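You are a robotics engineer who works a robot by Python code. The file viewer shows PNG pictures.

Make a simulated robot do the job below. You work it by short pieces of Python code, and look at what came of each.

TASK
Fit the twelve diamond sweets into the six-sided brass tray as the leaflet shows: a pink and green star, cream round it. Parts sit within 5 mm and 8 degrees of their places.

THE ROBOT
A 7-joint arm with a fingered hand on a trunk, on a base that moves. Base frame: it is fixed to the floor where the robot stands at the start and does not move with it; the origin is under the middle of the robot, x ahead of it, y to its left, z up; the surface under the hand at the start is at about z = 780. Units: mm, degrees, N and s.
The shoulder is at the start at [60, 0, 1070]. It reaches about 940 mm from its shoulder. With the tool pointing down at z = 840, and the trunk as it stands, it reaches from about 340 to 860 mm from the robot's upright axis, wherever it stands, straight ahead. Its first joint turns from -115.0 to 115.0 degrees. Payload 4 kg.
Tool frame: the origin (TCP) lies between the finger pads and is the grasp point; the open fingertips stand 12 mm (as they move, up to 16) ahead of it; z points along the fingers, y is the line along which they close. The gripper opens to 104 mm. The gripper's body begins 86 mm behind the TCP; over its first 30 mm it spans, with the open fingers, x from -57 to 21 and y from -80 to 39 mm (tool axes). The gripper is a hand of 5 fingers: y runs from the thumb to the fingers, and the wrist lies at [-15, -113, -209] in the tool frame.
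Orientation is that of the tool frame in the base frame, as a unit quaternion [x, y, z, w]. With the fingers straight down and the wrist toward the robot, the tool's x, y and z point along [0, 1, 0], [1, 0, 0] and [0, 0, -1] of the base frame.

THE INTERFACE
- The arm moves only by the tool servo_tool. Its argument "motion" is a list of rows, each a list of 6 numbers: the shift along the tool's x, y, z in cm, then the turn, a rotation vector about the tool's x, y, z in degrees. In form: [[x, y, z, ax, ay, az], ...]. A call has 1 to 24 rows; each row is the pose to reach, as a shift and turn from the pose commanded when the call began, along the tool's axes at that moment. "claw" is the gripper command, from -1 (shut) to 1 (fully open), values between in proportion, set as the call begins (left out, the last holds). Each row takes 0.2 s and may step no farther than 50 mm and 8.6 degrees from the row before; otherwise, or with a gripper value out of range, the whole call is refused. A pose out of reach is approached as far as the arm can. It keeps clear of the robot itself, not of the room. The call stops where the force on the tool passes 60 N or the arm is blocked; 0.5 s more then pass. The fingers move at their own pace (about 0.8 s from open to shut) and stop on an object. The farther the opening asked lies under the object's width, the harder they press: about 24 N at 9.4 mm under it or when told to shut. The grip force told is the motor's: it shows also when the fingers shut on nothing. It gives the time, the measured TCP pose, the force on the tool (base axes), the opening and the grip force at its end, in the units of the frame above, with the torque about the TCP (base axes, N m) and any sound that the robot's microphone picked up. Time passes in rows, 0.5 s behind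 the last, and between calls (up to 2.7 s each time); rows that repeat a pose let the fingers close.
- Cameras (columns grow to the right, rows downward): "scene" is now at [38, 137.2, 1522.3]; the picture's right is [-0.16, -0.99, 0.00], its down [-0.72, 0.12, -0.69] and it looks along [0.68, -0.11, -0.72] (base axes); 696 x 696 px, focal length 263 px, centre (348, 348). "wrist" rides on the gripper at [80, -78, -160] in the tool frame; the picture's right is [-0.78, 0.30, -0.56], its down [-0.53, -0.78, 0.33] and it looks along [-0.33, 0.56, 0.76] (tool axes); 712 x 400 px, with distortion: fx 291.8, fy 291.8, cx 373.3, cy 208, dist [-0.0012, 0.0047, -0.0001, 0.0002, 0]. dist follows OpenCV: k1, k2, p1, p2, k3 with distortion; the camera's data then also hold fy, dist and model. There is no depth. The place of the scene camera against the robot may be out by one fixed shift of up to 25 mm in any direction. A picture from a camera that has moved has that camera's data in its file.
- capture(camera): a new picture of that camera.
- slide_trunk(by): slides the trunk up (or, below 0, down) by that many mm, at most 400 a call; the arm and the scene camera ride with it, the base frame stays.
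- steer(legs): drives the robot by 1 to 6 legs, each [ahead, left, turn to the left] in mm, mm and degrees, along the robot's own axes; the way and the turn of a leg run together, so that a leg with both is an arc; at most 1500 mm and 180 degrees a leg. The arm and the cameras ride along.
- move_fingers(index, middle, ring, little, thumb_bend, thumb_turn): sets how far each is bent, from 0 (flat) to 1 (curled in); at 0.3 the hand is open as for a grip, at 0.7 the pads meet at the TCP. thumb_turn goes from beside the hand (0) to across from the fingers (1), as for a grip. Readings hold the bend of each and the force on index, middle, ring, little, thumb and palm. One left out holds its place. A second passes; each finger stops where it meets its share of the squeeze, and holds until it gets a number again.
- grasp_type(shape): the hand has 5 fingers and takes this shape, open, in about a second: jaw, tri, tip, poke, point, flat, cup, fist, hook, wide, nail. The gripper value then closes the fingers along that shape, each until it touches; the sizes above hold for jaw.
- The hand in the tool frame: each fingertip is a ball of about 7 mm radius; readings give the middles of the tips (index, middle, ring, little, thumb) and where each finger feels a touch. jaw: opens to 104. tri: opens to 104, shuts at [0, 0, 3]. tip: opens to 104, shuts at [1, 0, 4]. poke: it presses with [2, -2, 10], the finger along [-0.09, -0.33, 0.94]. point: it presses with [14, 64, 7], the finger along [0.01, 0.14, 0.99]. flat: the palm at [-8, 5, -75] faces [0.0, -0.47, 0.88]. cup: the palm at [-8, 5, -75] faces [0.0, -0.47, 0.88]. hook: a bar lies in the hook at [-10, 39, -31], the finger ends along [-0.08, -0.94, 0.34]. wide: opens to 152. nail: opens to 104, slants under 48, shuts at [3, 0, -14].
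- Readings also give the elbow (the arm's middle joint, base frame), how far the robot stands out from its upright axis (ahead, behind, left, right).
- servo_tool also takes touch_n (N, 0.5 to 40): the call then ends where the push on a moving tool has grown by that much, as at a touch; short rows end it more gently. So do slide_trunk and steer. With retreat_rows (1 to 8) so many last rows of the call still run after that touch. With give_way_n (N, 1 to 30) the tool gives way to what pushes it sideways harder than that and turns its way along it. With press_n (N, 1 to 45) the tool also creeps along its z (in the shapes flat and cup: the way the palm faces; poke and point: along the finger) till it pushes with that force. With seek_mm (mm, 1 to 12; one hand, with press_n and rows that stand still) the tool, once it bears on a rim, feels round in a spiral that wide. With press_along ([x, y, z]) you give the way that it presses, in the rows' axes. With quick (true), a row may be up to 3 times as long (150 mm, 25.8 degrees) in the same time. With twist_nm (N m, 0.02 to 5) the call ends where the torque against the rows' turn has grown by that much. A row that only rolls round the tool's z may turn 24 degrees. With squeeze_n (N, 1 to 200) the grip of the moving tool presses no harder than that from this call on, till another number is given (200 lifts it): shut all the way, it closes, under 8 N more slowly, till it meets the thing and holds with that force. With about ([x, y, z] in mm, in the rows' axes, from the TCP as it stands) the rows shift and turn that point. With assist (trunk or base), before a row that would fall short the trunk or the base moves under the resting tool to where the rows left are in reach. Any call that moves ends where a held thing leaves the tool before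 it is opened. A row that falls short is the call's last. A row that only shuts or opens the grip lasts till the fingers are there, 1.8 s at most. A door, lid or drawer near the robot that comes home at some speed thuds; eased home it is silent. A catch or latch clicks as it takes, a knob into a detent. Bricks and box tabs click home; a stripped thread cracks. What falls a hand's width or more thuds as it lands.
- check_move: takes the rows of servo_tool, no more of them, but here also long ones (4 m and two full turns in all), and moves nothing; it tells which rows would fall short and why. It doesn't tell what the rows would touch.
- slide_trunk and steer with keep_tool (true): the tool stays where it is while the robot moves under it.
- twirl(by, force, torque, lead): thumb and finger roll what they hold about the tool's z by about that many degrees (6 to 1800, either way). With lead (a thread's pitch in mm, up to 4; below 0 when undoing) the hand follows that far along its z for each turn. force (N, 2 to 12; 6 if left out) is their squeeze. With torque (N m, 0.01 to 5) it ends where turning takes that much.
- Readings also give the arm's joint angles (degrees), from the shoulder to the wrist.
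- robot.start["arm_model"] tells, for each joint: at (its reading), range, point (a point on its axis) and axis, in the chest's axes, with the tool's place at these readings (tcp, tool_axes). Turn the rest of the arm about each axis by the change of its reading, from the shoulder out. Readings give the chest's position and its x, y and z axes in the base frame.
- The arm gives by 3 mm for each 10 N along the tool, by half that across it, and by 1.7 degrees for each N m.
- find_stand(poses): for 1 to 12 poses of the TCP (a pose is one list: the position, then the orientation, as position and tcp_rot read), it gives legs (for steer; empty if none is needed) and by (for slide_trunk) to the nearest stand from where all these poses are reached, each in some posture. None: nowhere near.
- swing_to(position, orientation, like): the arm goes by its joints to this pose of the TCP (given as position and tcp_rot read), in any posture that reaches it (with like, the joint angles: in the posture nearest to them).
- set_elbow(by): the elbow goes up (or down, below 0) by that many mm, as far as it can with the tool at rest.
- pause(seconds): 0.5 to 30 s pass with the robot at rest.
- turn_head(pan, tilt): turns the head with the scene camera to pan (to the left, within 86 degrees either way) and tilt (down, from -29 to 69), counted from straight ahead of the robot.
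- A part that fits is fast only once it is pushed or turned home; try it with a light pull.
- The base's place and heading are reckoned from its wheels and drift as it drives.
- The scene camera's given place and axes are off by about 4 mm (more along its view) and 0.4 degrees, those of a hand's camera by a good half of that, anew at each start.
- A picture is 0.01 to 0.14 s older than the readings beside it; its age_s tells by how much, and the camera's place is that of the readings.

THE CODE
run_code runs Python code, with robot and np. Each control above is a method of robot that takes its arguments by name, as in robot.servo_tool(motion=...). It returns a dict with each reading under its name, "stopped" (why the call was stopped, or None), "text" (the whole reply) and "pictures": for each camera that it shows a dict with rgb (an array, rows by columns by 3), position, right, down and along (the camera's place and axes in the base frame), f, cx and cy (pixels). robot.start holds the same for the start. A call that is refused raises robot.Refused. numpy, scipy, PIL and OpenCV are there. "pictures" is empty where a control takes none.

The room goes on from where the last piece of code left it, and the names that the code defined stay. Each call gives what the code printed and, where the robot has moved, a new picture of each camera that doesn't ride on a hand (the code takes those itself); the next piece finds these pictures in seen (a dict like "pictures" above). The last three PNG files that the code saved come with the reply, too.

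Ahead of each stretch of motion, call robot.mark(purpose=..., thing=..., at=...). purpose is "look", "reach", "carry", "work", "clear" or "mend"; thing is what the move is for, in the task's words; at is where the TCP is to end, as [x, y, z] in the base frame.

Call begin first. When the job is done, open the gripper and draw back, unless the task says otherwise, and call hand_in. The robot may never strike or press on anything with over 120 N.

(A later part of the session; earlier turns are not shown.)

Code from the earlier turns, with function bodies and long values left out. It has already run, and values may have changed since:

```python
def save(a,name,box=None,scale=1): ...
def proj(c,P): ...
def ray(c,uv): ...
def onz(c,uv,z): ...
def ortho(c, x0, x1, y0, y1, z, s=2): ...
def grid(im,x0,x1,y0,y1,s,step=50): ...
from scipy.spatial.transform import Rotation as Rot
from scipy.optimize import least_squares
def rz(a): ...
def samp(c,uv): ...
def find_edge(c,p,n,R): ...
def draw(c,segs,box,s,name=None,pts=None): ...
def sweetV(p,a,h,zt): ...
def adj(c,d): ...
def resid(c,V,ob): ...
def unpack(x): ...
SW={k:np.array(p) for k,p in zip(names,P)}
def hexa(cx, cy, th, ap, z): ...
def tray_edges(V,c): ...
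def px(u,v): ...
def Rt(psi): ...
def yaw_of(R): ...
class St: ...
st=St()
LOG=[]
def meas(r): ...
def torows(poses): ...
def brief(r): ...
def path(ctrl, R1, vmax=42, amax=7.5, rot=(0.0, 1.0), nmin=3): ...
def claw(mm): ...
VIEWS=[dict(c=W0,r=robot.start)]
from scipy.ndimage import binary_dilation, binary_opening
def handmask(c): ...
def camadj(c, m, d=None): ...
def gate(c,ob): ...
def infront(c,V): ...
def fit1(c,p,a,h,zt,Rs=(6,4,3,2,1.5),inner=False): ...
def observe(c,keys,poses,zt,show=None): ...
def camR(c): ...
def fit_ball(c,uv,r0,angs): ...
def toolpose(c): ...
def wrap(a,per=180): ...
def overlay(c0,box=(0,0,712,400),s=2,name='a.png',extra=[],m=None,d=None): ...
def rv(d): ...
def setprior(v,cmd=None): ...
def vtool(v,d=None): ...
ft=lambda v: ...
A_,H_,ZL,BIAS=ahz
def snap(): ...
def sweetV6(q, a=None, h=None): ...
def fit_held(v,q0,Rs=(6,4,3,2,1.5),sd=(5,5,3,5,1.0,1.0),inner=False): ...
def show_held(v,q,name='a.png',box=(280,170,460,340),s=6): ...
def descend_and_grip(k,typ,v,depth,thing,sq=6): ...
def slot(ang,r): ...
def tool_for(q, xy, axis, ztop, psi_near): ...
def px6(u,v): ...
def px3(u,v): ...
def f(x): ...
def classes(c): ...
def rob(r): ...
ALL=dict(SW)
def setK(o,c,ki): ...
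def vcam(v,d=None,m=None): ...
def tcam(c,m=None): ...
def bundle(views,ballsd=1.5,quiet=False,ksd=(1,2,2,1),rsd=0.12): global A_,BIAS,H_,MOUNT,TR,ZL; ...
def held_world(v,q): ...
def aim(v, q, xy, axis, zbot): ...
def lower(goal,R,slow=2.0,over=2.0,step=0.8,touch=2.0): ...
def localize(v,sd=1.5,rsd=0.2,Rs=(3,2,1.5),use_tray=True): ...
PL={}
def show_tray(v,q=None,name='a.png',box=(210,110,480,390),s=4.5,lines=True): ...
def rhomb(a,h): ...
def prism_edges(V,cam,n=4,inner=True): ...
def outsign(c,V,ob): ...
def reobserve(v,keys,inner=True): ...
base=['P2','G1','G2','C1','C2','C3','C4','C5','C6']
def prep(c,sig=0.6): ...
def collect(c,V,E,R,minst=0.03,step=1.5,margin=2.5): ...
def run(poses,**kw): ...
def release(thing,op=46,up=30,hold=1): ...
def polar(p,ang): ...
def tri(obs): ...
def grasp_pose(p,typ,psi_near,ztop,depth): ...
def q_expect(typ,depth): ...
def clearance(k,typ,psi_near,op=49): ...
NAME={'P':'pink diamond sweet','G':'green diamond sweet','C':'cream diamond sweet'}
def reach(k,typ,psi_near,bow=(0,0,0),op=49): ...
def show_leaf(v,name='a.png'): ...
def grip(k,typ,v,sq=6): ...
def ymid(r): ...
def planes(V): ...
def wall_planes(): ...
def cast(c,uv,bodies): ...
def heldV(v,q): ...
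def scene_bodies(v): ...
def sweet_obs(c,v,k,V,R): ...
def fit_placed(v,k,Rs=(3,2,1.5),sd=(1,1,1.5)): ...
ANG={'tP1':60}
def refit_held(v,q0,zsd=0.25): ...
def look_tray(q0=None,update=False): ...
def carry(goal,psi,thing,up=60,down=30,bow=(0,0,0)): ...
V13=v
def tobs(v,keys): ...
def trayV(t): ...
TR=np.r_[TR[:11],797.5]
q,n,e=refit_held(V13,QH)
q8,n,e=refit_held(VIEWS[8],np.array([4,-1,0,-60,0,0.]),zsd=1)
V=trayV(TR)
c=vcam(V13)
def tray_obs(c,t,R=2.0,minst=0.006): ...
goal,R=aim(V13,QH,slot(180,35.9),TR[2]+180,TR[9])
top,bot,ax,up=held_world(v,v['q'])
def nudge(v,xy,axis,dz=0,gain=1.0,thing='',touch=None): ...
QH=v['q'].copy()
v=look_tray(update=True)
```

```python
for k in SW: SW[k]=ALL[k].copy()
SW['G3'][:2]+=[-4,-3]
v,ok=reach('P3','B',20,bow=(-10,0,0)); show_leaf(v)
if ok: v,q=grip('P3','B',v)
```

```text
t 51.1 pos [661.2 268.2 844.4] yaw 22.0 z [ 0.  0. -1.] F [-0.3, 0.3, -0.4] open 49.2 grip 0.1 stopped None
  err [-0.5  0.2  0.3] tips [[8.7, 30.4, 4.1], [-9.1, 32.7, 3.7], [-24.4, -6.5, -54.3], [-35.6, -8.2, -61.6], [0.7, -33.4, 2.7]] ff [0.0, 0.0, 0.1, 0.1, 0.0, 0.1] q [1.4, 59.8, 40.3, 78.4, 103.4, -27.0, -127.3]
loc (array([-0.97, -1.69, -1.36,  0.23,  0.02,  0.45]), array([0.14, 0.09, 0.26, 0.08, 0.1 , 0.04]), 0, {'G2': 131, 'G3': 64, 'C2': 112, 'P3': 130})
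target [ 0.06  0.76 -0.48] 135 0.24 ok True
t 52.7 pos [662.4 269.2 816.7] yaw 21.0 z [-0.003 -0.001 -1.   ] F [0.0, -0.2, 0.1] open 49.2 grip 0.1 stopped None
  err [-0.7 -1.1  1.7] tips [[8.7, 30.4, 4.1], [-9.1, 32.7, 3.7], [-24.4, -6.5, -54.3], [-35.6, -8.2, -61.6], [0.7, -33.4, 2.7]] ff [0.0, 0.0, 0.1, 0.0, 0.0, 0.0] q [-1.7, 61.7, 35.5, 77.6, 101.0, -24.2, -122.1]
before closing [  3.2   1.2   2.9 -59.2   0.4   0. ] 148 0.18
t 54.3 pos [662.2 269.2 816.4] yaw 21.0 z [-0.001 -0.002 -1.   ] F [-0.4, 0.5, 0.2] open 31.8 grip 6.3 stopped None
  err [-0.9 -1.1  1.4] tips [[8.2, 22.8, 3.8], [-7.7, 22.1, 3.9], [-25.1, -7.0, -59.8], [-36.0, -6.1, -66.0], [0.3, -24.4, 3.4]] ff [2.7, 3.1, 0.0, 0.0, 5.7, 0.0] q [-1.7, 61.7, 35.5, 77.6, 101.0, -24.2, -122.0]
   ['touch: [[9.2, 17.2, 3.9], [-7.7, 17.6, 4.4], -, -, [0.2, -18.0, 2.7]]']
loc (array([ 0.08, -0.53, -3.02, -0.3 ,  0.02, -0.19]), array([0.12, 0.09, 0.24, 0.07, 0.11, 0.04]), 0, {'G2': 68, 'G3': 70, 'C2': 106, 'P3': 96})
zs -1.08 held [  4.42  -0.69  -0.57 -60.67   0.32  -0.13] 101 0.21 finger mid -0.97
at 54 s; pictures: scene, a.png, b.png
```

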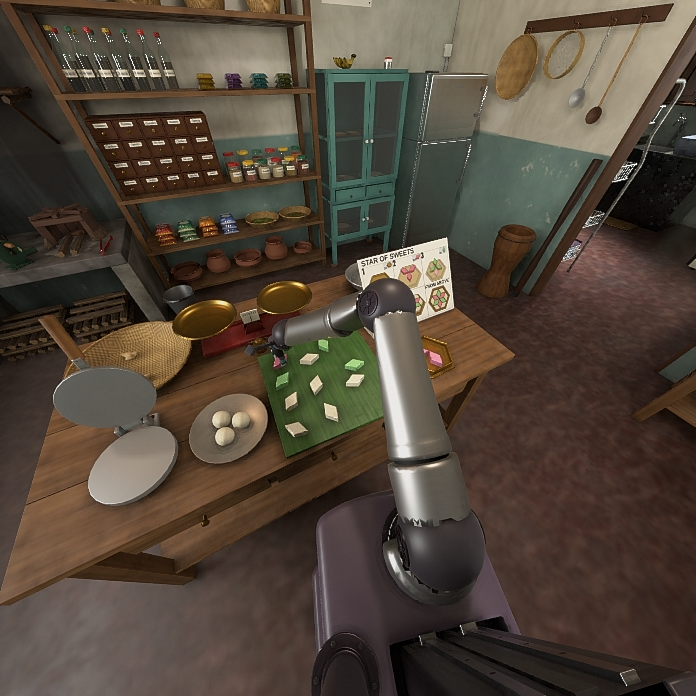

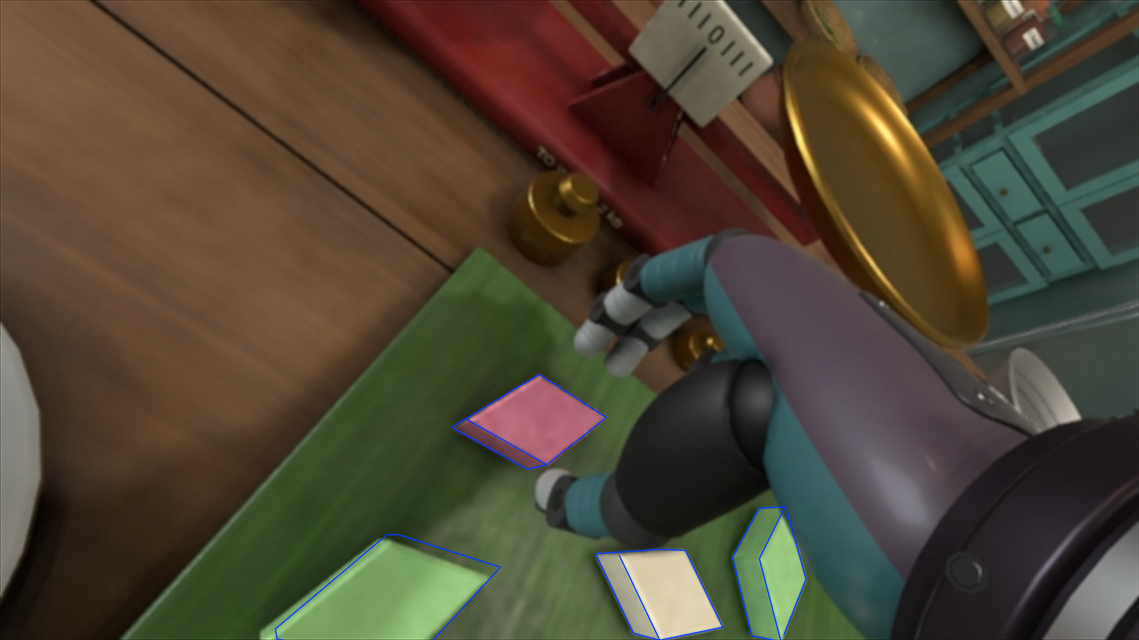

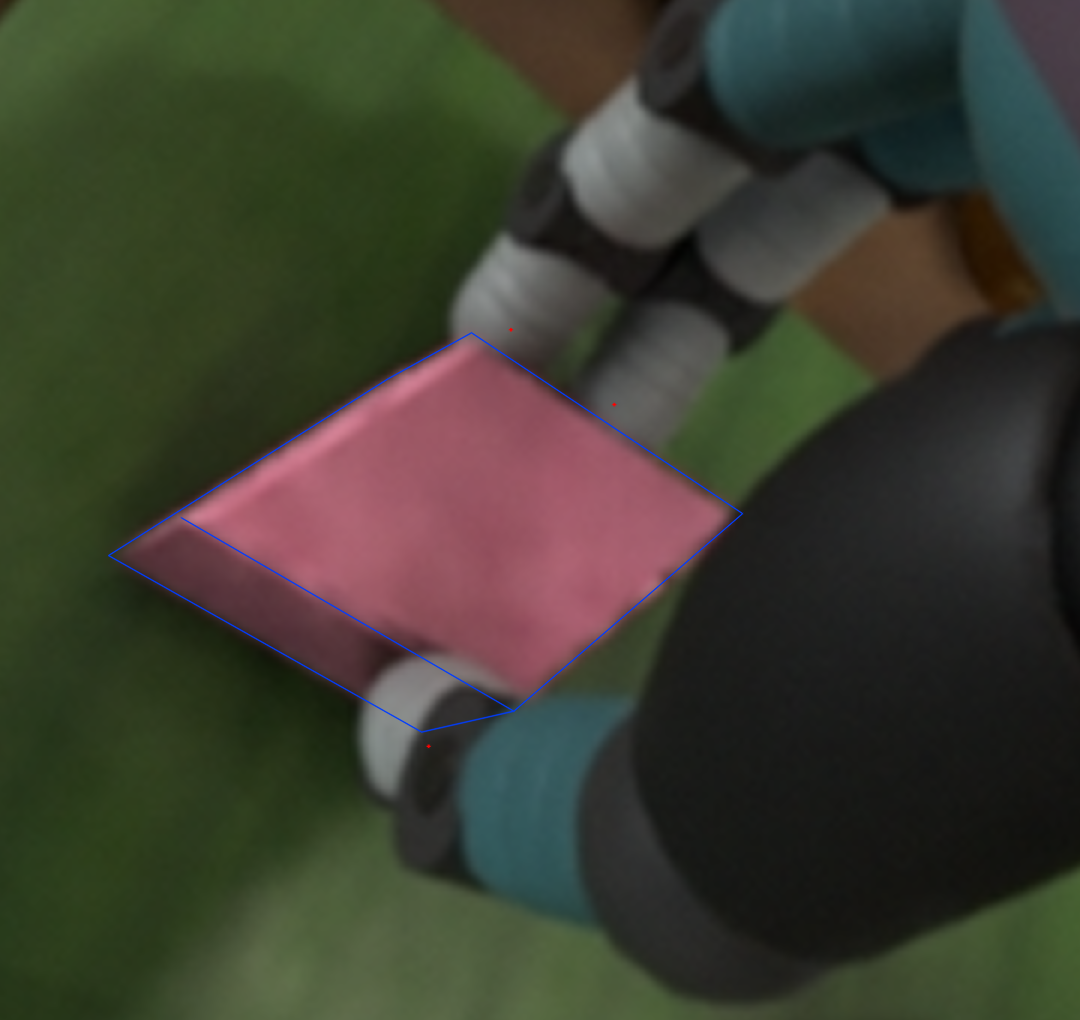

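```python
n0=len(VIEWS); print(n0); Vh,Vb,Vc=VIEWS[-3:]
g3=SW.pop('G3'); SW['P3']=ALL['P3'].copy(); p3=SW.pop('P3')
for vv in(Vh,Vb,Vc): vv['d']=np.zeros(6)
ALL['G3']=fit1(vcam(Vh),g3,A_,H_,ZL+H_,Rs=(9,7,5,4,3,2),inner=True)[0]; ALL['P3']=fit1(vcam(Vh),p3,A_,H_,ZL+H_,Rs=(5,4,3,2),inner=True)[0]; print(ALL['G3'],ALL['P3'])
SW['G3']=ALL['G3'].copy(); SW['P3']=ALL['P3'].copy()
for vv in(Vh,Vb): print(localize(vv,Rs=(4,3,2),use_tray=False,sd=0.7)); vv.pop('to')
for itn in range(2):
    for vv in(Vh,Vb): reobserve(vv,['P3','G3','C2','G2'])
    reobserve(VIEWS[10],['P2','G2','C2','P3']); reobserve(VIEWS[0],base+['P1a','P3'])
    VS=[VIEWS[i] for i in(0,1,2,3,4,6,8,9,10,13)]+[Vh,Vb]
    bundle(VS,ksd=(1,2,2,1),quiet=itn==0,rsd=0.15)
print(ALL['G3'],ALL['P3'],'zs',vtool(Vb)[0][2]-ZL-H_)
print(fit_held(Vb,q_expect('B',2),inner=True,sd=(5,5,3,5,0.3,0.3)))
print(fit_held(Vc,q_expect('B',2),inner=True,sd=(5,5,3,5,0.5,0.5)))
show_leaf(Vb)
```

```text
19
[573.19337766 264.94814953 -35.27961765] [661.09322442 273.24523245 -38.82826361]
(array([-0.12, -0.34,  0.29,  0.46,  0.18, -0.09]), array([0.07, 0.07, 0.14, 0.05, 0.09, 0.02]), 0, {'G2': 130, 'C2': 112, 'G3': 134, 'P3': 133})
(array([-0.56,  0.01, -0.36,  0.52, -0.25, -0.09]), array([0.05, 0.05, 0.11, 0.04, 0.09, 0.03]), 0, {'G2': 70, 'C2': 105, 'G3': 183, 'P3': 149})
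cost 929.6 a,h,z,bias [ 40.49  18.91 794.85  -0.17] [0.05 0.05 0.64 0.03] 
mount [-0.63  2.56  4.21 -0.34  0.07 -0.15 -0.44 -1.1   0.49 -0.11] [0.41 0.39 0.64 0.07 0.07 0.07 0.11 0.33 0.2  0.06] med 0.099 b [ 0.1  0.1 -1.2  0.7 -1.7  0.9  1.3 -0.1 -0.4 -0.9 -0.1]
tray [ 614.86 -262.84   19.49   71.9    75.6    78.46   79.03   87.81  786.68  796.13  806.31  796.92] [0.43 0.49 0.11 0.19 0.14 0.13 0.15 0.15 0.67 0.67 0.67 0.71]
[[ 0.95  0.24 -0.52  0.06  0.01  0.06]
 [ 0.63 -0.14  0.2   0.04  0.24 -0.11]
 [ 0.88  0.21  0.46  0.17  0.08 -0.06]
 [-0.18  0.82  0.16 -0.14 -0.2  -0.02]
 [-0.49  0.51  0.29 -0.15 -0.16 -0.01]
 [ 0.26 -0.65 -0.95 -0.13  0.32 -0.03]
 [ 0.51 -0.66 -0.19 -0.18  0.31  0.02]
 [-0.76 -0.28 -0.64 -0.2   0.24  0.16]
 [-0.06  0.16  0.87 -0.1  -0.06  0.14]
 [-0.62 -0.22 -0.21  0.15  0.08 -0.23]
 [-0.11 -0.21  0.65  0.31  0.14  0.02]
 [-0.64  0.29  0.07  0.28 -0.08 -0.02]]
[573.18666404 265.03878417 -35.90224324] [661.20995048 273.12960975 -38.68350592] zs 2.3145563849296167
(array([  2.88235771,   1.52414463,   3.75133038, -59.19015962,   0.31156469,  -0.029177  ]), 145, np.float64(0.15702978723522232), array([0.19088132, 0.14703356, 0.32563375, 0.15919727, 0.16803496, 0.26982807]))
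(array([  2.98050492,   0.45245496,   2.71671066, -60.77708108,   0.36297052,   0.17014369]), 102, np.float64(0.12529787534997835), array([0.21893467, 0.1704345 , 0.37823537, 0.21685865, 0.20702691, 0.40983601]))
at 54 s; pictures: a.png
```

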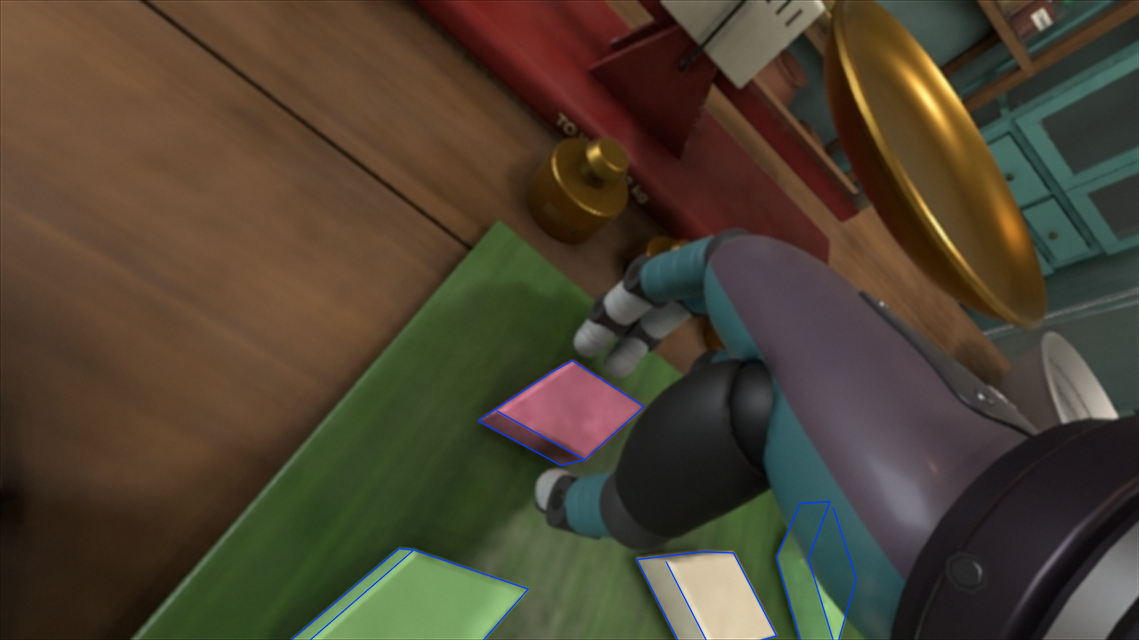

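```python
for k in PL: PL[k]=ALL[k].copy() if k=='tP1' else PL[k]+np.r_[-0.16,0.06,0]
ALL['tP2']=PL['tP2'].copy()
SW.pop('P3'); QH,n,e,sd=fit_held(Vc,np.array([3,0,2.3,-60.7,0,0]),Rs=(3,2,1.5),inner=True,sd=(5,5,0.25,5,0.5,0.5)); print(QH.round(2))
goal,psi=tool_for(QH,slot(300,35.9),TR[2]+300,843,20); print(goal,psi)
print(robot.check_move(motion=[[float(x) for x in row] for row in torows([(goal,Rt(psi))])])['text'])
r=carry(goal,psi,NAME['P'],bow=(-25,0,0))
v=look_tray(QH); show_tray(v,v['q'],box=(130,100,460,400),s=4); show_held(v,v['q'],'b.png'); print(r['elbow'])
```

```text
[  3.14   0.32   2.38 -60.82   0.35   0.14]
[ 642.9465564  -289.21424764  845.37603264] 20.30583444472086
would fall short: row 1 (row 1: joint 7 at its end (1 is at the shoulder); short by 174.0 mm and 2.0 degrees; another posture of the arm reaches the last pose; with assist the robot looks for a place from which the rows are in reach)
fingertips at the last pose, as now bent (base frame): [[661.0, -273.0, 842.0], [666.0, -289.0, 842.0], [645.0, -315.0, 906.0], [649.0, -325.0, 912.0], [620.0, -298.0, 843.0]]
t 58.5 pos [ 634.4 -101.3  880.5] yaw 20.6 z [-0.002  0.001 -1.   ] F [-0.5, 0.0, -0.5] open 31.9 grip 6.7 stopped None
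  err [ -8.5 187.9  35.1] tips [[8.8, 21.6, 4.0], [-8.7, 22.2, 4.0], [-24.9, -5.1, -65.3], [-36.9, -6.0, -69.9], [0.3, -24.4, 3.4]] ff [2.5, 3.4, 0.0, 0.1, 5.7, 0.1] q [62.8, 87.2, 89.8, 89.3, 88.4, -53.1, -172.6]
   ['touch: [[9.1, 16.8, 4.2], [-9.6, 17.4, 4.0], -, -, [-0.2, -17.7, 3.0]]', 'out of reach, approached as far as the arm can: row 12 (row 12: joint 7 at its end (1 is at the shoulder); short by 19.0 mm and 0.0 degrees)']
held [  2.74   0.18   2.27 -60.77   0.57   0.67] 83 0.18 change [-0.4  -0.14 -0.11  0.05  0.23  0.52]
loc (array([-0.05,  1.86,  1.19,  0.11,  0.11, -0.  ]), array([0.39, 0.31, 0.67, 0.17, 0.18, 0.19]), 51, {'tP1': 27})
   tP1 [35.81 -0.41 -0.45] -> [35.97 -0.37 -0.45] 27 0.29 [0.23 0.28 0.64]
   tP2 [35.94  0.14  0.46] -> [35.94  0.14  0.46] 0 9 None
held in world: underside [ 636.31 -159.2   848.77] axis -40.3 up [ 0.016 -0.01   1.   ]
[217.9, -313.2, 1091.5]
at 58 s; pictures: scene, a.png, b.png
```

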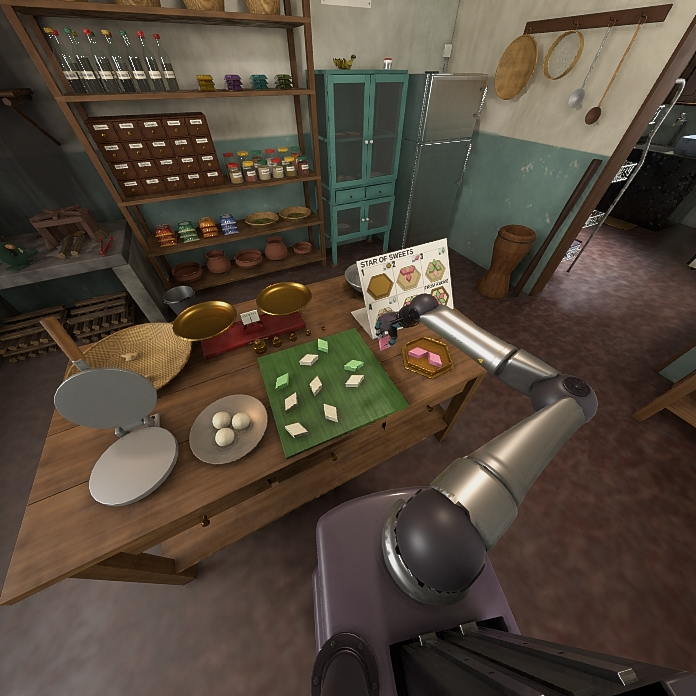

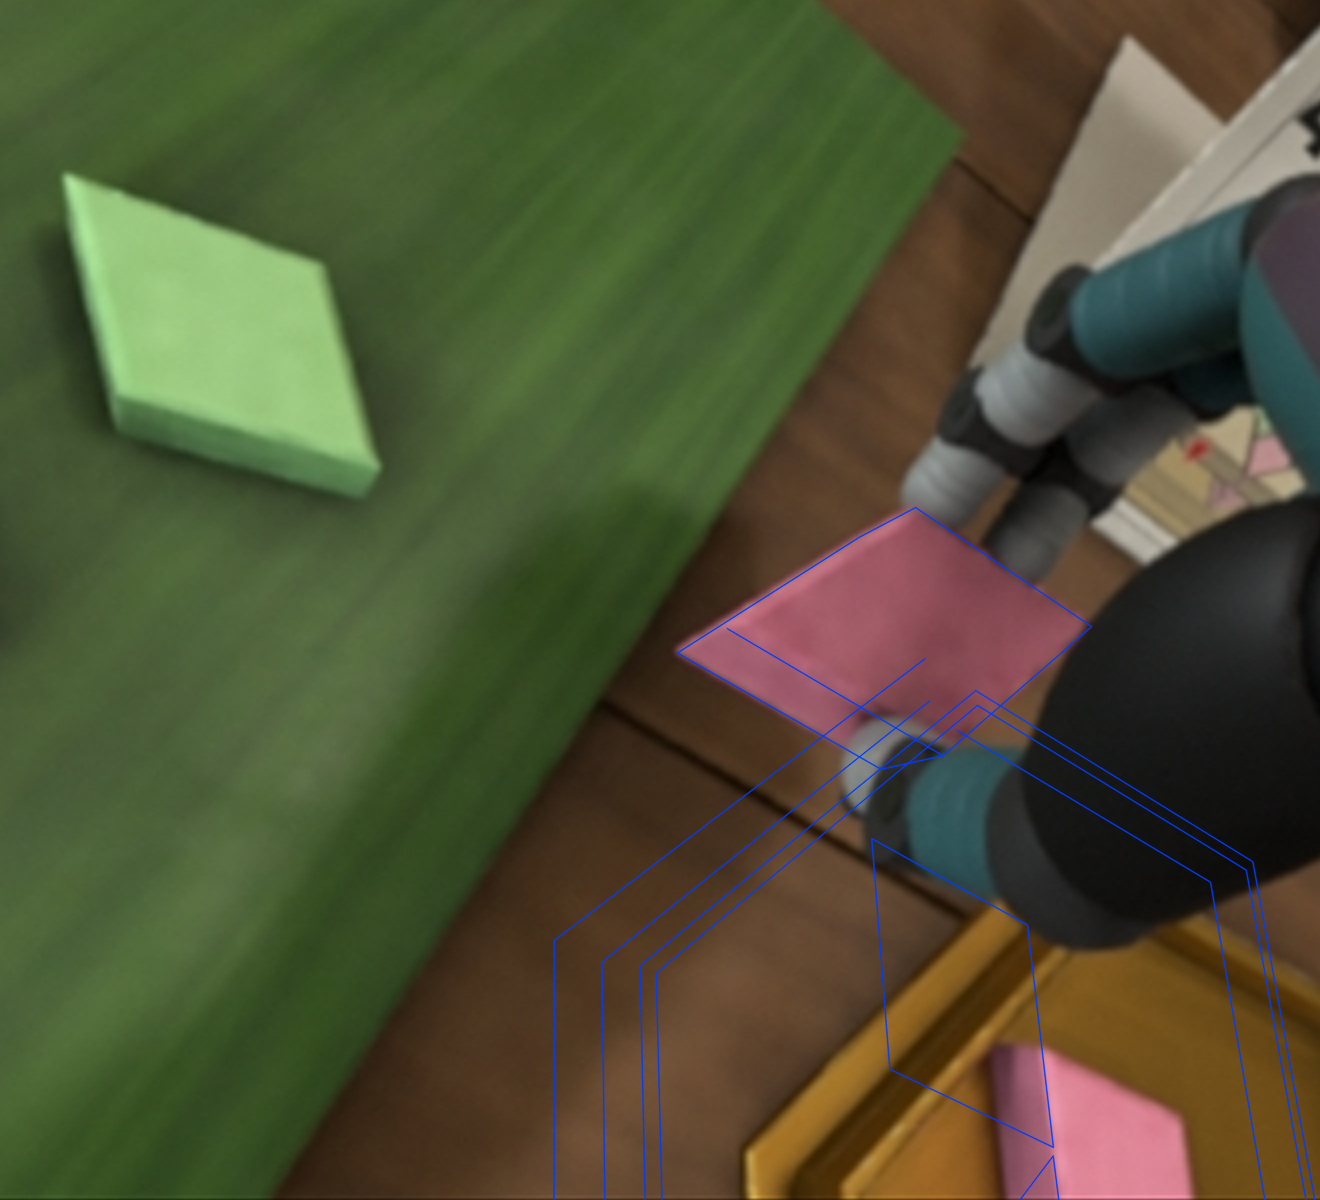

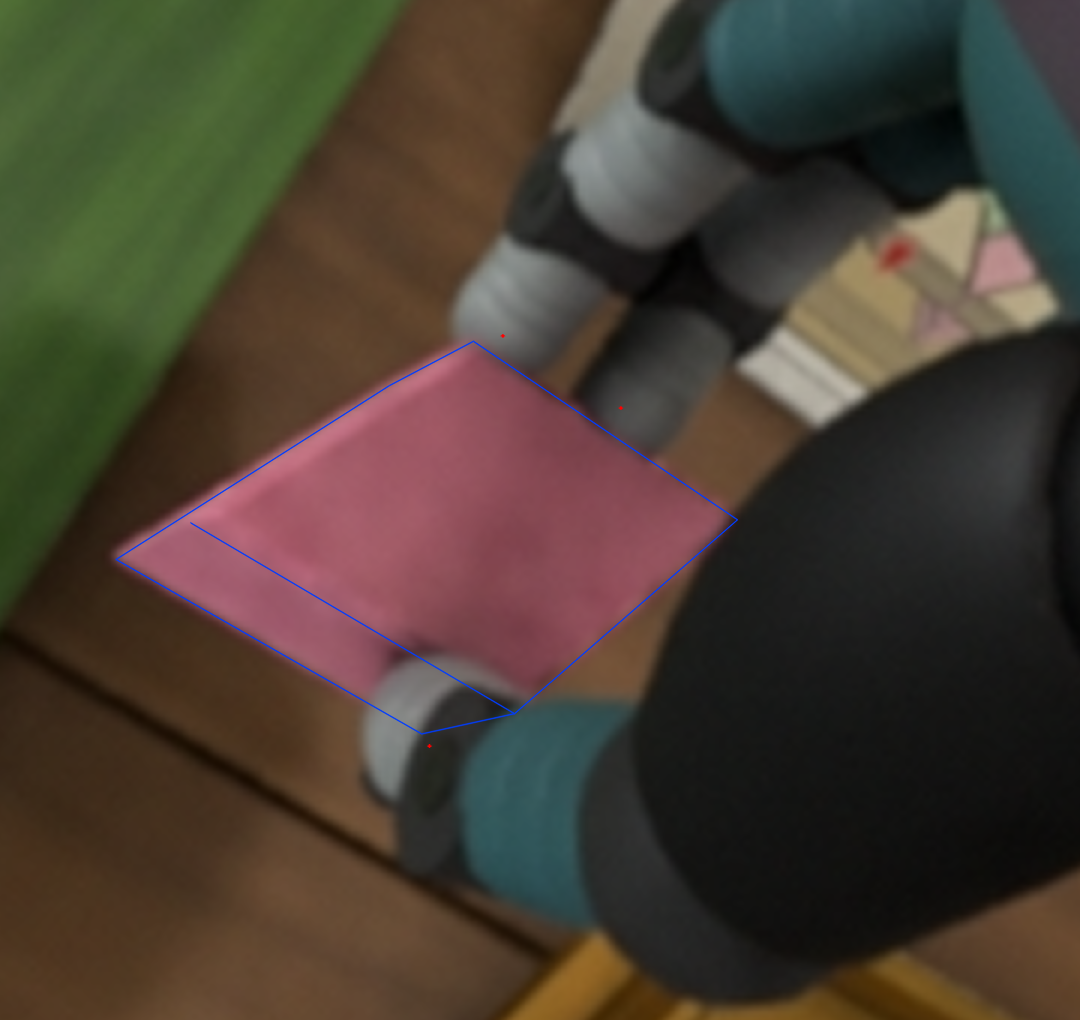

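```python
AM=robot.start['arm_model']; Q0=np.array(AM['at']); PT=np.array(AM['point']); AX=np.array(AM['axis']); AX/=np.linalg.norm(AX,axis=1,keepdims=True); RG=np.array(AM['range'])
T0=np.array(AM['tcp']); R0_=np.array(AM['tool_axes']).T; CHEST=np.array([0.6,-0.3,1070.3])
def fk(q,full=False):
    R=np.eye(3); t=np.zeros(3); pts=[]; axs=[]
    for i in range(7):
        pts.append(R@PT[i]+t+CHEST); axs.append(R@AX[i])
        Ri=Rot.from_rotvec(AX[i]*np.radians(q[i]-Q0[i])).as_matrix(); t=t+R@(PT[i]-Ri@PT[i]); R=R@Ri
    return (R@T0+t+CHEST,R@R0_,np.array(pts),np.array(axs)) if full else (R@T0+t+CHEST,R@R0_)
for r_ in(LOG[0],LOG[4],LOG[-1]):
    p,R=fk(np.array(r_['joint angles'])); print(p.round(1),r_['position'],round(yaw_of(R),1))
print(st.last['text'])
print(robot.check_move(motion=[[0,0,0,0,0,0]])['text'])
pm,Rm=meas(st.last); print((np.array(st.last['fingertips'])@Rm.T+pm).round(1))
def ik_all(p,R,q3s=np.arange(-90,91,15)):
    out=[]
    az=-np.degrees(np.arctan2(p[1],p[0]-60))
    for q3 in q3s:
        for w in([120,-20,-130],[-60,20,50],[60,20,-60],[-120,-20,120]):
            x0=np.array([az+q3*0.6,55,85]+w,float)
            def f(x):
                pp,RR=fk(np.r_[x[:2],q3,x[2:]]); return np.r_[(pp-p)/100,Rot.from_matrix(RR@R.T).as_rotvec()]
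            s=least_squares(f,x0,max_nfev=60)
            if s.cost<1e-7:
                q=wrap(np.r_[s.x[:2],q3,s.x[2:]],360)
                if not any(abs(q-o).max()<1 for o in out): out.append(q)
    return out
for q in ik_all(goal,Rt(20.3)):
    print(q.round(0),'ok' if ((q>RG[:,0])&(q<RG[:,1])).all() else '--',fk(q,True)[2][3].round(0))
```

```text
[463.1 -13.8 866.8] [463.8, -13.6, 866.5] 21.4
[480.   18.1 848.9] [481.3, 19.8, 846.6] -42.5
[ 633.8 -101.3  877.7] [634.4, -101.3, 880.5] 20.6
time_s: 58.5
position: [634.4, -101.3, 880.5]
tcp_rot: [0.569, 0.822, 0.0, -0.001]
wrist_force: [-0.5, 0.0, -0.5]
ft_torque: [0.0, -0.03, 0.01]
opening: 31.9
gripper_force: 6.7
shape: tri
bend: [0.58, 0.59, 1.0, 1.0, 0.58, 1.0]
finger forces: [2.5, 3.4, 0.0, 0.1, 5.7, 0.1]
fingertips: [[8.8, 21.6, 4.0], [-8.7, 22.2, 4.0], [-24.9, -5.1, -65.3], [-36.9, -6.0, -69.9], [0.3, -24.4, 3.4]]
touch: [[9.1, 16.8, 4.2], [-9.6, 17.4, 4.0], -, -, [-0.2, -17.7, 3.0]]
joint angles: [62.8, 87.2, 89.8, 89.3, 88.4, -53.1, -172.6]
elbow: [217.9, -313.2, 1091.5]
out of reach, approached as far as the arm can: row 12 (row 12: joint 7 at its end (1 is at the shoulder); short by 19.0 mm and 0.0 degrees)
joints allow a turn about the tool's z of: [180.0, 0.0]
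trunk travel left (down, up): [-650.0, 340.0]
robot x, y, heading: [0.6, -1.6, 0.0]
stands out: [697.0, 276.0, 276.0, 381.0]
chest position: [1.0, -0.8, 1074.0]
chest axes: [[1.0, 0.0, -0.0016], [0.0, 1.0, 0.0006], [0.0016, -0.0006, 1.0]]
head pan, tilt: [-9.3, 46.4]
every row is in reach
fingertips at the last pose, as now bent (base frame): [[652.0, -85.0, 875.0], [658.0, -102.0, 875.0], [638.0, -126.0, 944.0], [641.0, -138.0, 949.0], [612.0, -109.0, 876.0]]
[[ 651.5  -85.5  876.5]
 [ 658.2 -101.6  876.5]
 [ 638.5 -126.5  945.8]
 [ 641.9 -138.   950.3]
 [ 611.5 -109.6  877.1]]
[-112.  -92.  -90.   65.  105.  -56.  151.] -- [ 192. -324. 1059.]
[  3.  92. -90.  65. -51. -88.  91.] ok [ 409.  -19. 1059.]
[  3.  92. -90.  65. 129.  88. -89.] ok [ 409.  -19. 1059.]
[  4.  83. -75.  65. 114.  80. -94.] ok [ 406.  -26. 1116.]
[  4.  83. -75.  65. -66. -80.  86.] ok [ 406.  -26. 1116.]
[  8.  74. -60.  65. 101.  72. -97.] ok [ 393.  -46. 1166.]
[  8.  74. -60.  65. -79. -72.  83.] ok [ 393.  -46. 1166.]
[ 13.  68. -45.  65.  88.  63. -97.] ok [ 375.  -74. 1204.]
[ 13.  68. -45.  65. -92. -63.  83.] ok [ 375.  -74. 1204.]
[ 20.  63. -30.  65.  75.  56. -96.] ok [ 353. -106. 1230.]
[  20.   63.  -30.   65. -105.  -56.   84.] ok [ 353. -106. 1230.]
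[ 27.  60. -15.  65.  61.  49. -92.] ok [ 329. -140. 1245.]
[  27.   60.  -15.   65. -119.  -49.   88.] ok [ 329. -140. 1245.]
[ 35.  59.   0.  65.  46.  43. -87.] ok [ 305. -175. 1250.]
[  35.   59.    0.   65. -134.  -43.   93.] ok [ 305. -175. 1250.]
[ 43.  60.  15.  65.  29.  39. -78.] ok [ 280. -209. 1245.]
[  43.   60.   15.   65. -151.  -39.  102.] ok [ 280. -209. 1245.]
[ 51.  63.  30.  65.   9.  37. -67.] ok [ 256. -242. 1230.]
[  51.   63.   30.   65. -171.  -37.  113.] -- [ 256. -242. 1230.]
[ 58.  68.  45.  65. 167. -37. 125.] -- [ 233. -274. 1204.]
[ 58.  68.  45.  65. -13.  37. -55.] ok [ 233. -274. 1204.]
[ 63.  74.  60.  65. 144. -41. 138.] ok [ 213. -301. 1166.]
[ 63.  74.  60.  65. -36.  41. -42.] ok [ 213. -301. 1166.]
[ 67.  83.  75.  65. 123. -47. 146.] ok [ 198. -319. 1116.]
[ 67.  83.  75.  65. -57.  47. -34.] ok [ 198. -319. 1116.]
[ 68.  92.  90.  65. 105. -56. 151.] ok [ 192. -324. 1059.]
[ 68.  92.  90.  65. -75.  56. -29.] ok [ 192. -324. 1059.]
at 58 s; pictures: scene
```

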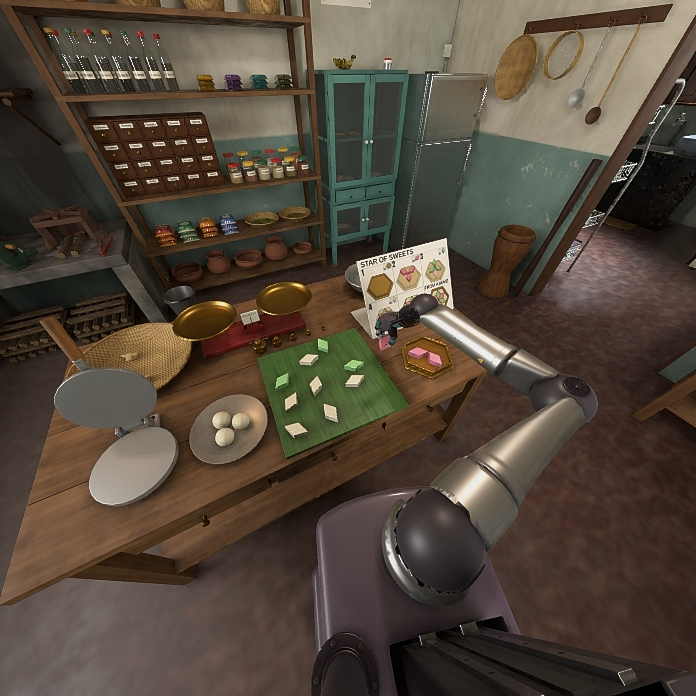

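```python
st.p=np.array([634.4,-101.2,879.2]); st.R=Rt(20.5)
qc=np.array(st.last['joint angles'])
for zt in(860,890):
    g=np.r_[goal[:2],zt]
    for qg in ik_all(g,Rt(20.3),q3s=[0,15,30,45,60]):
        if qg[5]<0: continue
        P=[fk(qc+(qg-qc)*u) for u in np.linspace(0,1,11)]
        pp=np.array([p for p,R in P]); tilt=[np.degrees(np.arccos(-R[2,2])) for p,R in P]
        print(zt,qg.round(0),'x',pp[:,0].min().round(),pp[:,0].max().round(),'z',pp[:,2].min().round(),pp[:,2].max().round(),'tilt',round(max(tilt)),'y',pp[:,1].round())
def chk(poses):
    t=robot.check_move(motion=[[float(x) for x in row] for row in torows(poses)])['text']; return t.split('\n')[0]
for dip in(-10,-25,-40,-55):
    n=12; mid=np.array([620,-230,885.]); 
    poses=[(st.p+(mid-st.p)*u,Rt(20.5+(dip-20.5)*u)) for u in np.linspace(0,1,n+1)[1:]]+[(mid+(goal-mid)*u,Rt(dip+(20.3-dip)*u)) for u in np.linspace(0,1,n+1)[1:]]
    print(dip,chk(poses))
```

```text
code39:9: RuntimeWarning: invalid value encountered in arccos
  pp=np.array([p for p,R in P]); tilt=[np.degrees(np.arccos(-R[2,2])) for p,R in P]
Traceback (most recent call last):
  File "code39", line 10, in <module>
    print(zt,qg.round(0),'x',pp[:,0].min().round(),pp[:,0].max().round(),'z',pp[:,2].min().round(),pp[:,2].max().round(),'tilt',round(max(tilt)),'y',pp[:,1].round())
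                                                                                                                                ~~~~~^^^^^^^^^^^
ValueError: cannot convert float NaN to integer
at 58 s; pictures: none, as the robot has not moved
```

```python
for zt in(860,890):
    g=np.r_[goal[:2],zt]
    for qg in ik_all(g,Rt(20.3),q3s=[0,15,30,45,60]):
        if qg[5]<0: continue
        P=[fk(qc+(qg-qc)*u) for u in np.linspace(0,1,11)]
        pp=np.array([p for p,R in P]); tilt=[np.degrees(np.arccos(min(1,-R[2,2]))) for p,R in P]
        print(zt,qg.round(0),'x',pp[:,0].min().round(),pp[:,0].max().round(),'z',pp[:,2].min().round(),pp[:,2].max().round(),'tilt',round(max(tilt)),'y',pp[:,1].round())
def chk(poses):
    t=robot.check_move(motion=[[float(x) for x in row] for row in torows(poses)])['text']; return t.split('\n')[0]
for dip in(-10,-25,-40,-55):
    n=12; mid=np.array([620,-230,885.]); 
    poses=[(st.p+(mid-st.p)*u,Rt(20.5+(dip-20.5)*u)) for u in np.linspace(0,1,n+1)[1:]]+[(mid+(goal-mid)*u,Rt(dip+(20.3-dip)*u)) for u in np.linspace(0,1,n+1)[1:]]
    print(dip,chk(poses))
```

```text
860 [ 35.  58.   0.  65.  45.  44. -85.] x 634.0 717.0 z 794.0 878.0 tilt 16 y [-101. -112. -128. -146. -165. -184. -202. -222. -242. -265. -289.]
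860 [ 43.  59.  15.  65.  28.  40. -77.] x 634.0 735.0 z 838.0 878.0 tilt 21 y [-101. -121. -142. -162. -179. -194. -208. -222. -239. -262. -289.]
860 [ 51.  61.  30.  65.   9.  38. -67.] x 634.0 750.0 z 860.0 882.0 tilt 27 y [-101. -130. -156. -178. -193. -204. -212. -221. -236. -258. -289.]
860 [ 58.  66.  45.  65. -13.  38. -54.] x 634.0 762.0 z 860.0 926.0 tilt 33 y [-101. -137. -168. -190. -203. -209. -211. -216. -229. -253. -289.]
860 [ 63.  73.  60.  65. -35.  42. -42.] x 634.0 771.0 z 860.0 969.0 tilt 40 y [-101. -143. -176. -198. -207. -207. -204. -206. -218. -246. -289.]
890 [ 35.  55.   0.  65.  43.  46. -82.] x 634.0 723.0 z 810.0 890.0 tilt 18 y [-101. -114. -130. -148. -167. -185. -203. -222. -242. -265. -289.]
890 [ 43.  56.  15.  65.  27.  43. -75.] x 634.0 740.0 z 849.0 890.0 tilt 23 y [-101. -122. -144. -163. -180. -195. -207. -221. -239. -261. -289.]
890 [ 51.  58.  30.  65.   9.  40. -65.] x 634.0 753.0 z 872.0 901.0 tilt 28 y [-101. -130. -157. -178. -193. -203. -210. -219. -234. -257. -289.]
890 [ 58.  63.  45.  65. -11.  41. -54.] x 634.0 764.0 z 878.0 943.0 tilt 34 y [-101. -137. -168. -190. -202. -207. -209. -214. -227. -252. -289.]
890 [ 63.  69.  60.  65. -32.  44. -42.] x 634.0 772.0 z 878.0 984.0 tilt 41 y [-101. -142. -176. -197. -205. -205. -202. -203. -217. -245. -289.]
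-10 would fall short: row 18, 19, 20, 21, 22, 23, 24 (row 18: joint 7 at its end (1 is at the shoulder); short by 4.0 mm and 2.0 degrees; another posture of the arm reaches the last pose; with assist the robot looks for a place from which the rows are in reach)
-25 would fall short: row 20, 21, 22, 23, 24 (row 20: joint 7 at its end (1 is at the shoulder); short by 5.0 mm and 3.0 degrees; another posture of the arm reaches the last pose; with assist the robot looks for a place from which the rows are in reach)
-40 would fall short: row 21, 22, 23, 24 (row 21: joint 7 at its end (1 is at the shoulder); short by 4.0 mm and 4.0 degrees; another posture of the arm reaches the last pose; with assist the robot looks for a place from which the rows are in reach)
-55 would fall short: row 22, 23, 24 (row 22: joint 7 at its end (1 is at the shoulder); short by 7.0 mm and 7.0 degrees; another posture of the arm reaches the last pose; with assist the robot looks for a place from which the rows are in reach)
at 58 s; pictures: scene
```

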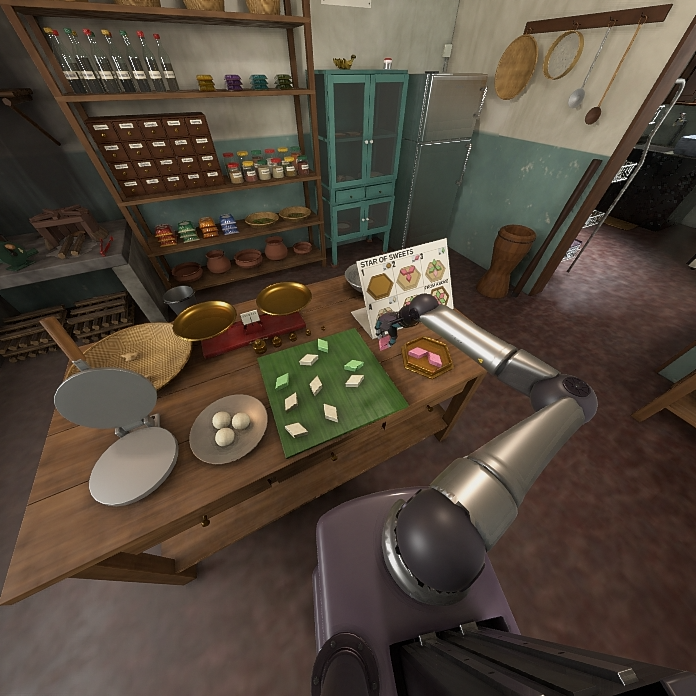

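```python
# leaflet plane from the first wrist view: bottom edge on the table, rectangle assumed
c0=vcam(VIEWS[0]); BL=np.array([741,-88,786.]); Bm=onz(c0,np.array([760/2,338/2]),786); e1=(Bm-BL)/np.linalg.norm(Bm-BL); nrm=np.array([-e1[1],e1[0],0]); print(e1,nrm)
d=ray(c0,np.array([686/2,0.])); t=np.dot(BL-c0['position'],e1)/np.dot(d,e1); Pl=c0['position']+t*d; print(Pl); e2=(Pl-BL)/np.linalg.norm(Pl-BL); NL=np.cross(e1,e2); NL*=-np.sign(NL[0]); print('lean',np.degrees(np.arccos(e2[2])),NL)
HAND=np.array([[x,y,z] for x,y,z in[(35,20,22),(-35,20,22),(35,-20,22),(-35,-20,22),(24,55,0),(-58,55,-20),(24,65,-60),(-58,65,-60),(24,45,-129),(-58,45,-129),(24,-68,0),(-20,-68,0),(110,-60,-150),(110,-100,-150)]],float)
def leafgap(p,R): return ((HAND@R.T+p-BL)@NL).min()
for g in([585,-275,895],[600,-280,895],[570,-275,900]):
    for qg in ik_all(np.array(g,float),Rt(20.3),q3s=[15,25,35,45]):
        if qg[5]<0: continue
        P=[fk(qc+(qg-qc)*u) for u in np.linspace(0,1,21)]
        print(g,qg.round(0),'leaflet gap',round(min(leafgap(p,R) for p,R in P)),'lowest',round(min((HAND@R.T+p)[:,2].min() for p,R in P)),'tilt',round(max(np.degrees(np.arccos(min(1,-R[2,2]))) for p,R in P)))
```

```text
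[ 0.32245462 -0.94658492  0.        ] [0.94658492 0.32245462 0.        ]
[ 840.08636333  -54.24618153 1003.00699382]
lean 25.75128177209916 [-0.85257817 -0.29043117  0.43446541]
[585, -275, 895] [ 47.  47.  15.  80.  34.  38. -83.] leaflet gap 37 lowest 822 tilt 20
[585, -275, 895] [ 53.  49.  25.  80.  22.  36. -76.] leaflet gap 45 lowest 842 tilt 24
[585, -275, 895] [ 59.  52.  35.  80.   9.  35. -67.] leaflet gap 54 lowest 852 tilt 28
[585, -275, 895] [ 65.  55.  45.  80.  -6.  35. -57.] leaflet gap 61 lowest 856 tilt 32
[600, -280, 895] [ 46.  49.  15.  76.  32.  40. -81.] leaflet gap 32 lowest 822 tilt 21
[600, -280, 895] [ 52.  51.  25.  76.  20.  37. -74.] leaflet gap 41 lowest 841 tilt 24
[600, -280, 895] [ 58.  54.  35.  76.   7.  36. -65.] leaflet gap 50 lowest 851 tilt 28
[600, -280, 895] [ 63.  57.  45.  76.  -8.  36. -56.] leaflet gap 57 lowest 855 tilt 33
[570, -275, 900] [ 49.  45.  15.  83.  35.  38. -85.] leaflet gap 41 lowest 825 tilt 20
[570, -275, 900] [ 55.  47.  25.  83.  24.  36. -78.] leaflet gap 50 lowest 844 tilt 24
[570, -275, 900] [ 61.  50.  35.  83.  11.  35. -69.] leaflet gap 58 lowest 853 tilt 27
[570, -275, 900] [ 67.  53.  45.  83.  -4.  34. -59.] leaflet gap 65 lowest 856 tilt 32
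at 58 s; pictures: none, as the robot has not moved
```

```python
robot.mark(purpose='carry',thing=NAME['P'],at=[float(x) for x in goal])
g=np.array([600,-280,895.]); Rg=Rt(20.3)
r=robot.swing_to(position=[float(x) for x in g],orientation=[float(x) for x in Rot.from_matrix(Rg).as_quat()],like=[58,54,35,76,7,36,-65]); st.last=r; LOG.append(r)
st.p,st.R=g,Rg; brief(r); print(r['text'].split('elbow')[1][:300])
_run=run
def run(poses,check=False,**kw):
    if check:
        t=chk(poses)
        if 'every row is in reach' not in t: raise RuntimeError('not moved: '+t)
    r=_run(poses,**kw)
    if 'out of reach' in r['text']:
        st.p,st.R=meas(r); raise RuntimeError('fell short')
    return r
if not r['stopped'] and min(r['finger forces'][4],r['gripper_force'])>3:
    r=run(path([goal+[0,0,35],goal],Rt(psi),vmax=25),check=True)
    v=look_tray(QH); show_tray(v,v['q'],box=(130,100,460,400),s=4); show_held(v,v['q'],'b.png')
```

```text
Traceback (most recent call last):
  File "code42", line 4, in <module>
    r=robot.swing_to(position=[float(x) for x in g],orientation=[float(x) for x in Rot.from_matrix(Rg).as_quat()],like=[58,54,35,76,7,36,-65]); st.last=r; LOG.append(r)
Refused: it found no way there; nothing moved
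at 58 s; pictures: scene
```

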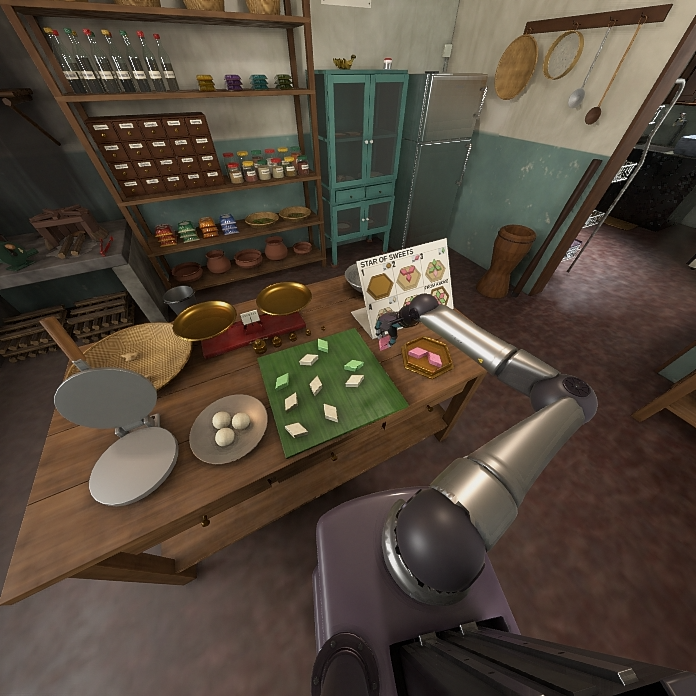

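```python
_run=run
def run(poses,check=False,**kw):
    if check:
        t=chk(poses)
        if 'every row is in reach' not in t: raise RuntimeError('not moved: '+t)
    r=_run(poses,**kw)
    if 'out of reach' in r['text']:
        st.p,st.R=meas(r); raise RuntimeError('fell short')
    return r
gh=goal+[0,0,20]
for q3 in(15,30,45,60):
    qg=[q for q in ik_all(gh,Rt(20.3),q3s=[q3]) if q[5]>0][0]
    P=[fk(qc+(qg-qc)*u) for u in np.linspace(0,1,21)[1:]]
    print(q3,'joint-linear',chk(P)[:130])
    P2=[(st.p+(gh-st.p)*u,R) for u,(p,R) in zip(np.linspace(0,1,21)[1:],P)]
    print(q3,'straight, same turn',chk(P2)[:130])
    print('  mid turn',np.degrees(Rot.from_matrix(P[9][1]@Rt(20.3).T).as_rotvec()).round(0))
```

```text
15 joint-linear would fall short: row 13, 14, 15, 16, 17, 18, 19, 20 (row 13: joint 7 at its end (1 is at the shoulder); short by 7.0 mm and 2.0 d
15 straight, same turn would fall short: row 14, 15, 16, 17, 18, 19, 20 (row 14: joint 7 at its end (1 is at the shoulder); short by 10.0 mm and 2.0 degr
  mid turn [ -2. -21. -10.]
30 joint-linear would fall short: row 13, 14, 15, 16, 17, 18, 19, 20 (row 13: joint 7 at its end (1 is at the shoulder); short by 5.0 mm and 2.0 d
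30 straight, same turn every row is in reach
  mid turn [ -1. -27. -12.]
45 joint-linear every row is in reach
45 straight, same turn every row is in reach
  mid turn [  1. -33. -12.]
60 joint-linear every row is in reach
60 straight, same turn every row is in reach
  mid turn [  4. -40. -11.]
at 58 s; pictures: scene
```

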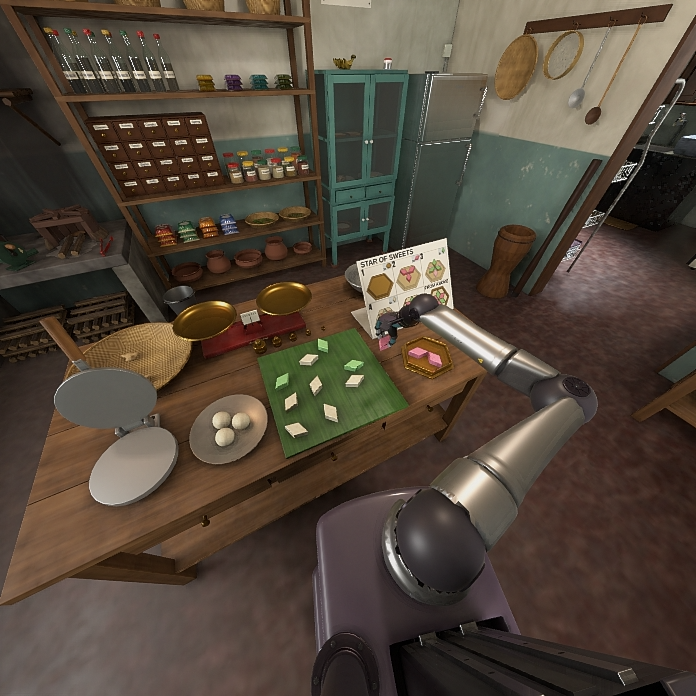

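```python
qg=[q for q in ik_all(gh,Rt(20.3),q3s=[45]) if q[5]>0][0]
us=np.linspace(0,1,22)[1:]; us=0.7*us+0.3*(us*us*(3-2*us))
poses=[(st.p+(gh-st.p)*u+np.array([0,0,14])*np.sin(np.pi*u),fk(qc+(qg-qc)*u)[1]) for u in us]
poses[-1]=(gh,Rt(20.3)); poses+=[(goal+[0,0,11],Rt(20.3)),(goal+[0,0,4],Rt(20.3)),(goal,Rt(20.3))]
print('lowest',min((HAND@R.T+p)[:,2].min() for p,R in poses[:-3]),'leaflet',min(leafgap(p,R) for p,R in poses))
print('max step',max(np.degrees(Rot.from_matrix(a[1].T@b[1]).magnitude()) for a,b in zip([(st.p,st.R)]+poses[:-1],poses)))
robot.mark(purpose='carry',thing=NAME['P'],at=[float(x) for x in goal])
r=run(poses,check=True)
v=look_tray(QH); show_tray(v,v['q'],box=(130,100,460,400),s=4); show_held(v,v['q'],'b.png');
```

```text
lowest 843.3760326424457 leaflet 87.83543498690102
max step 4.825655749556822
t 63.7 pos [ 642.2 -288.6  845.8] yaw 20.0 z [-0.001  0.006 -1.   ] F [-0.6, -0.8, 0.0] open 30.8 grip 6.2 stopped None
  err [-0.7  0.6  0.4] tips [[8.8, 21.6, 4.0], [-8.7, 22.2, 4.0], [-24.8, -3.9, -66.0], [-36.9, -6.0, -69.9], [0.3, -24.4, 3.4]] ff [2.8, 3.1, 0.0, 0.0, 5.9, 0.0] q [41.1, 59.1, 10.5, 65.5, 35.0, 39.9, -81.4]
   ['touch: [[9.6, 16.6, 4.2], [-9.0, 17.1, 3.7], -, -, [0.2, -18.0, 4.4]]']
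held [  3.65  -0.33   2.35 -61.59  -0.71   0.62] 88 0.14 change [ 0.51 -0.64 -0.02 -0.77 -1.06  0.47]
loc (array([ 0.25,  0.36, -0.48,  0.08,  0.1 , -0.31]), array([0.05, 0.08, 0.11, 0.09, 0.06, 0.03]), 436, {'tP1': 148, 'tP2': 223})
   tP1 [35.81 -0.41 -0.45] -> [35.64 -0.48  0.05] 145 0.16 [0.03 0.06 0.11]
   tP2 [35.94  0.14  0.46] -> [35.85  0.03  0.75] 222 0.25 [0.04 0.03 0.09]
held in world: underside [ 641.04 -285.    823.64] axis -41.8 up [-0.005 -0.019  1.   ]
at 64 s; pictures: scene, a.png, b.png
```

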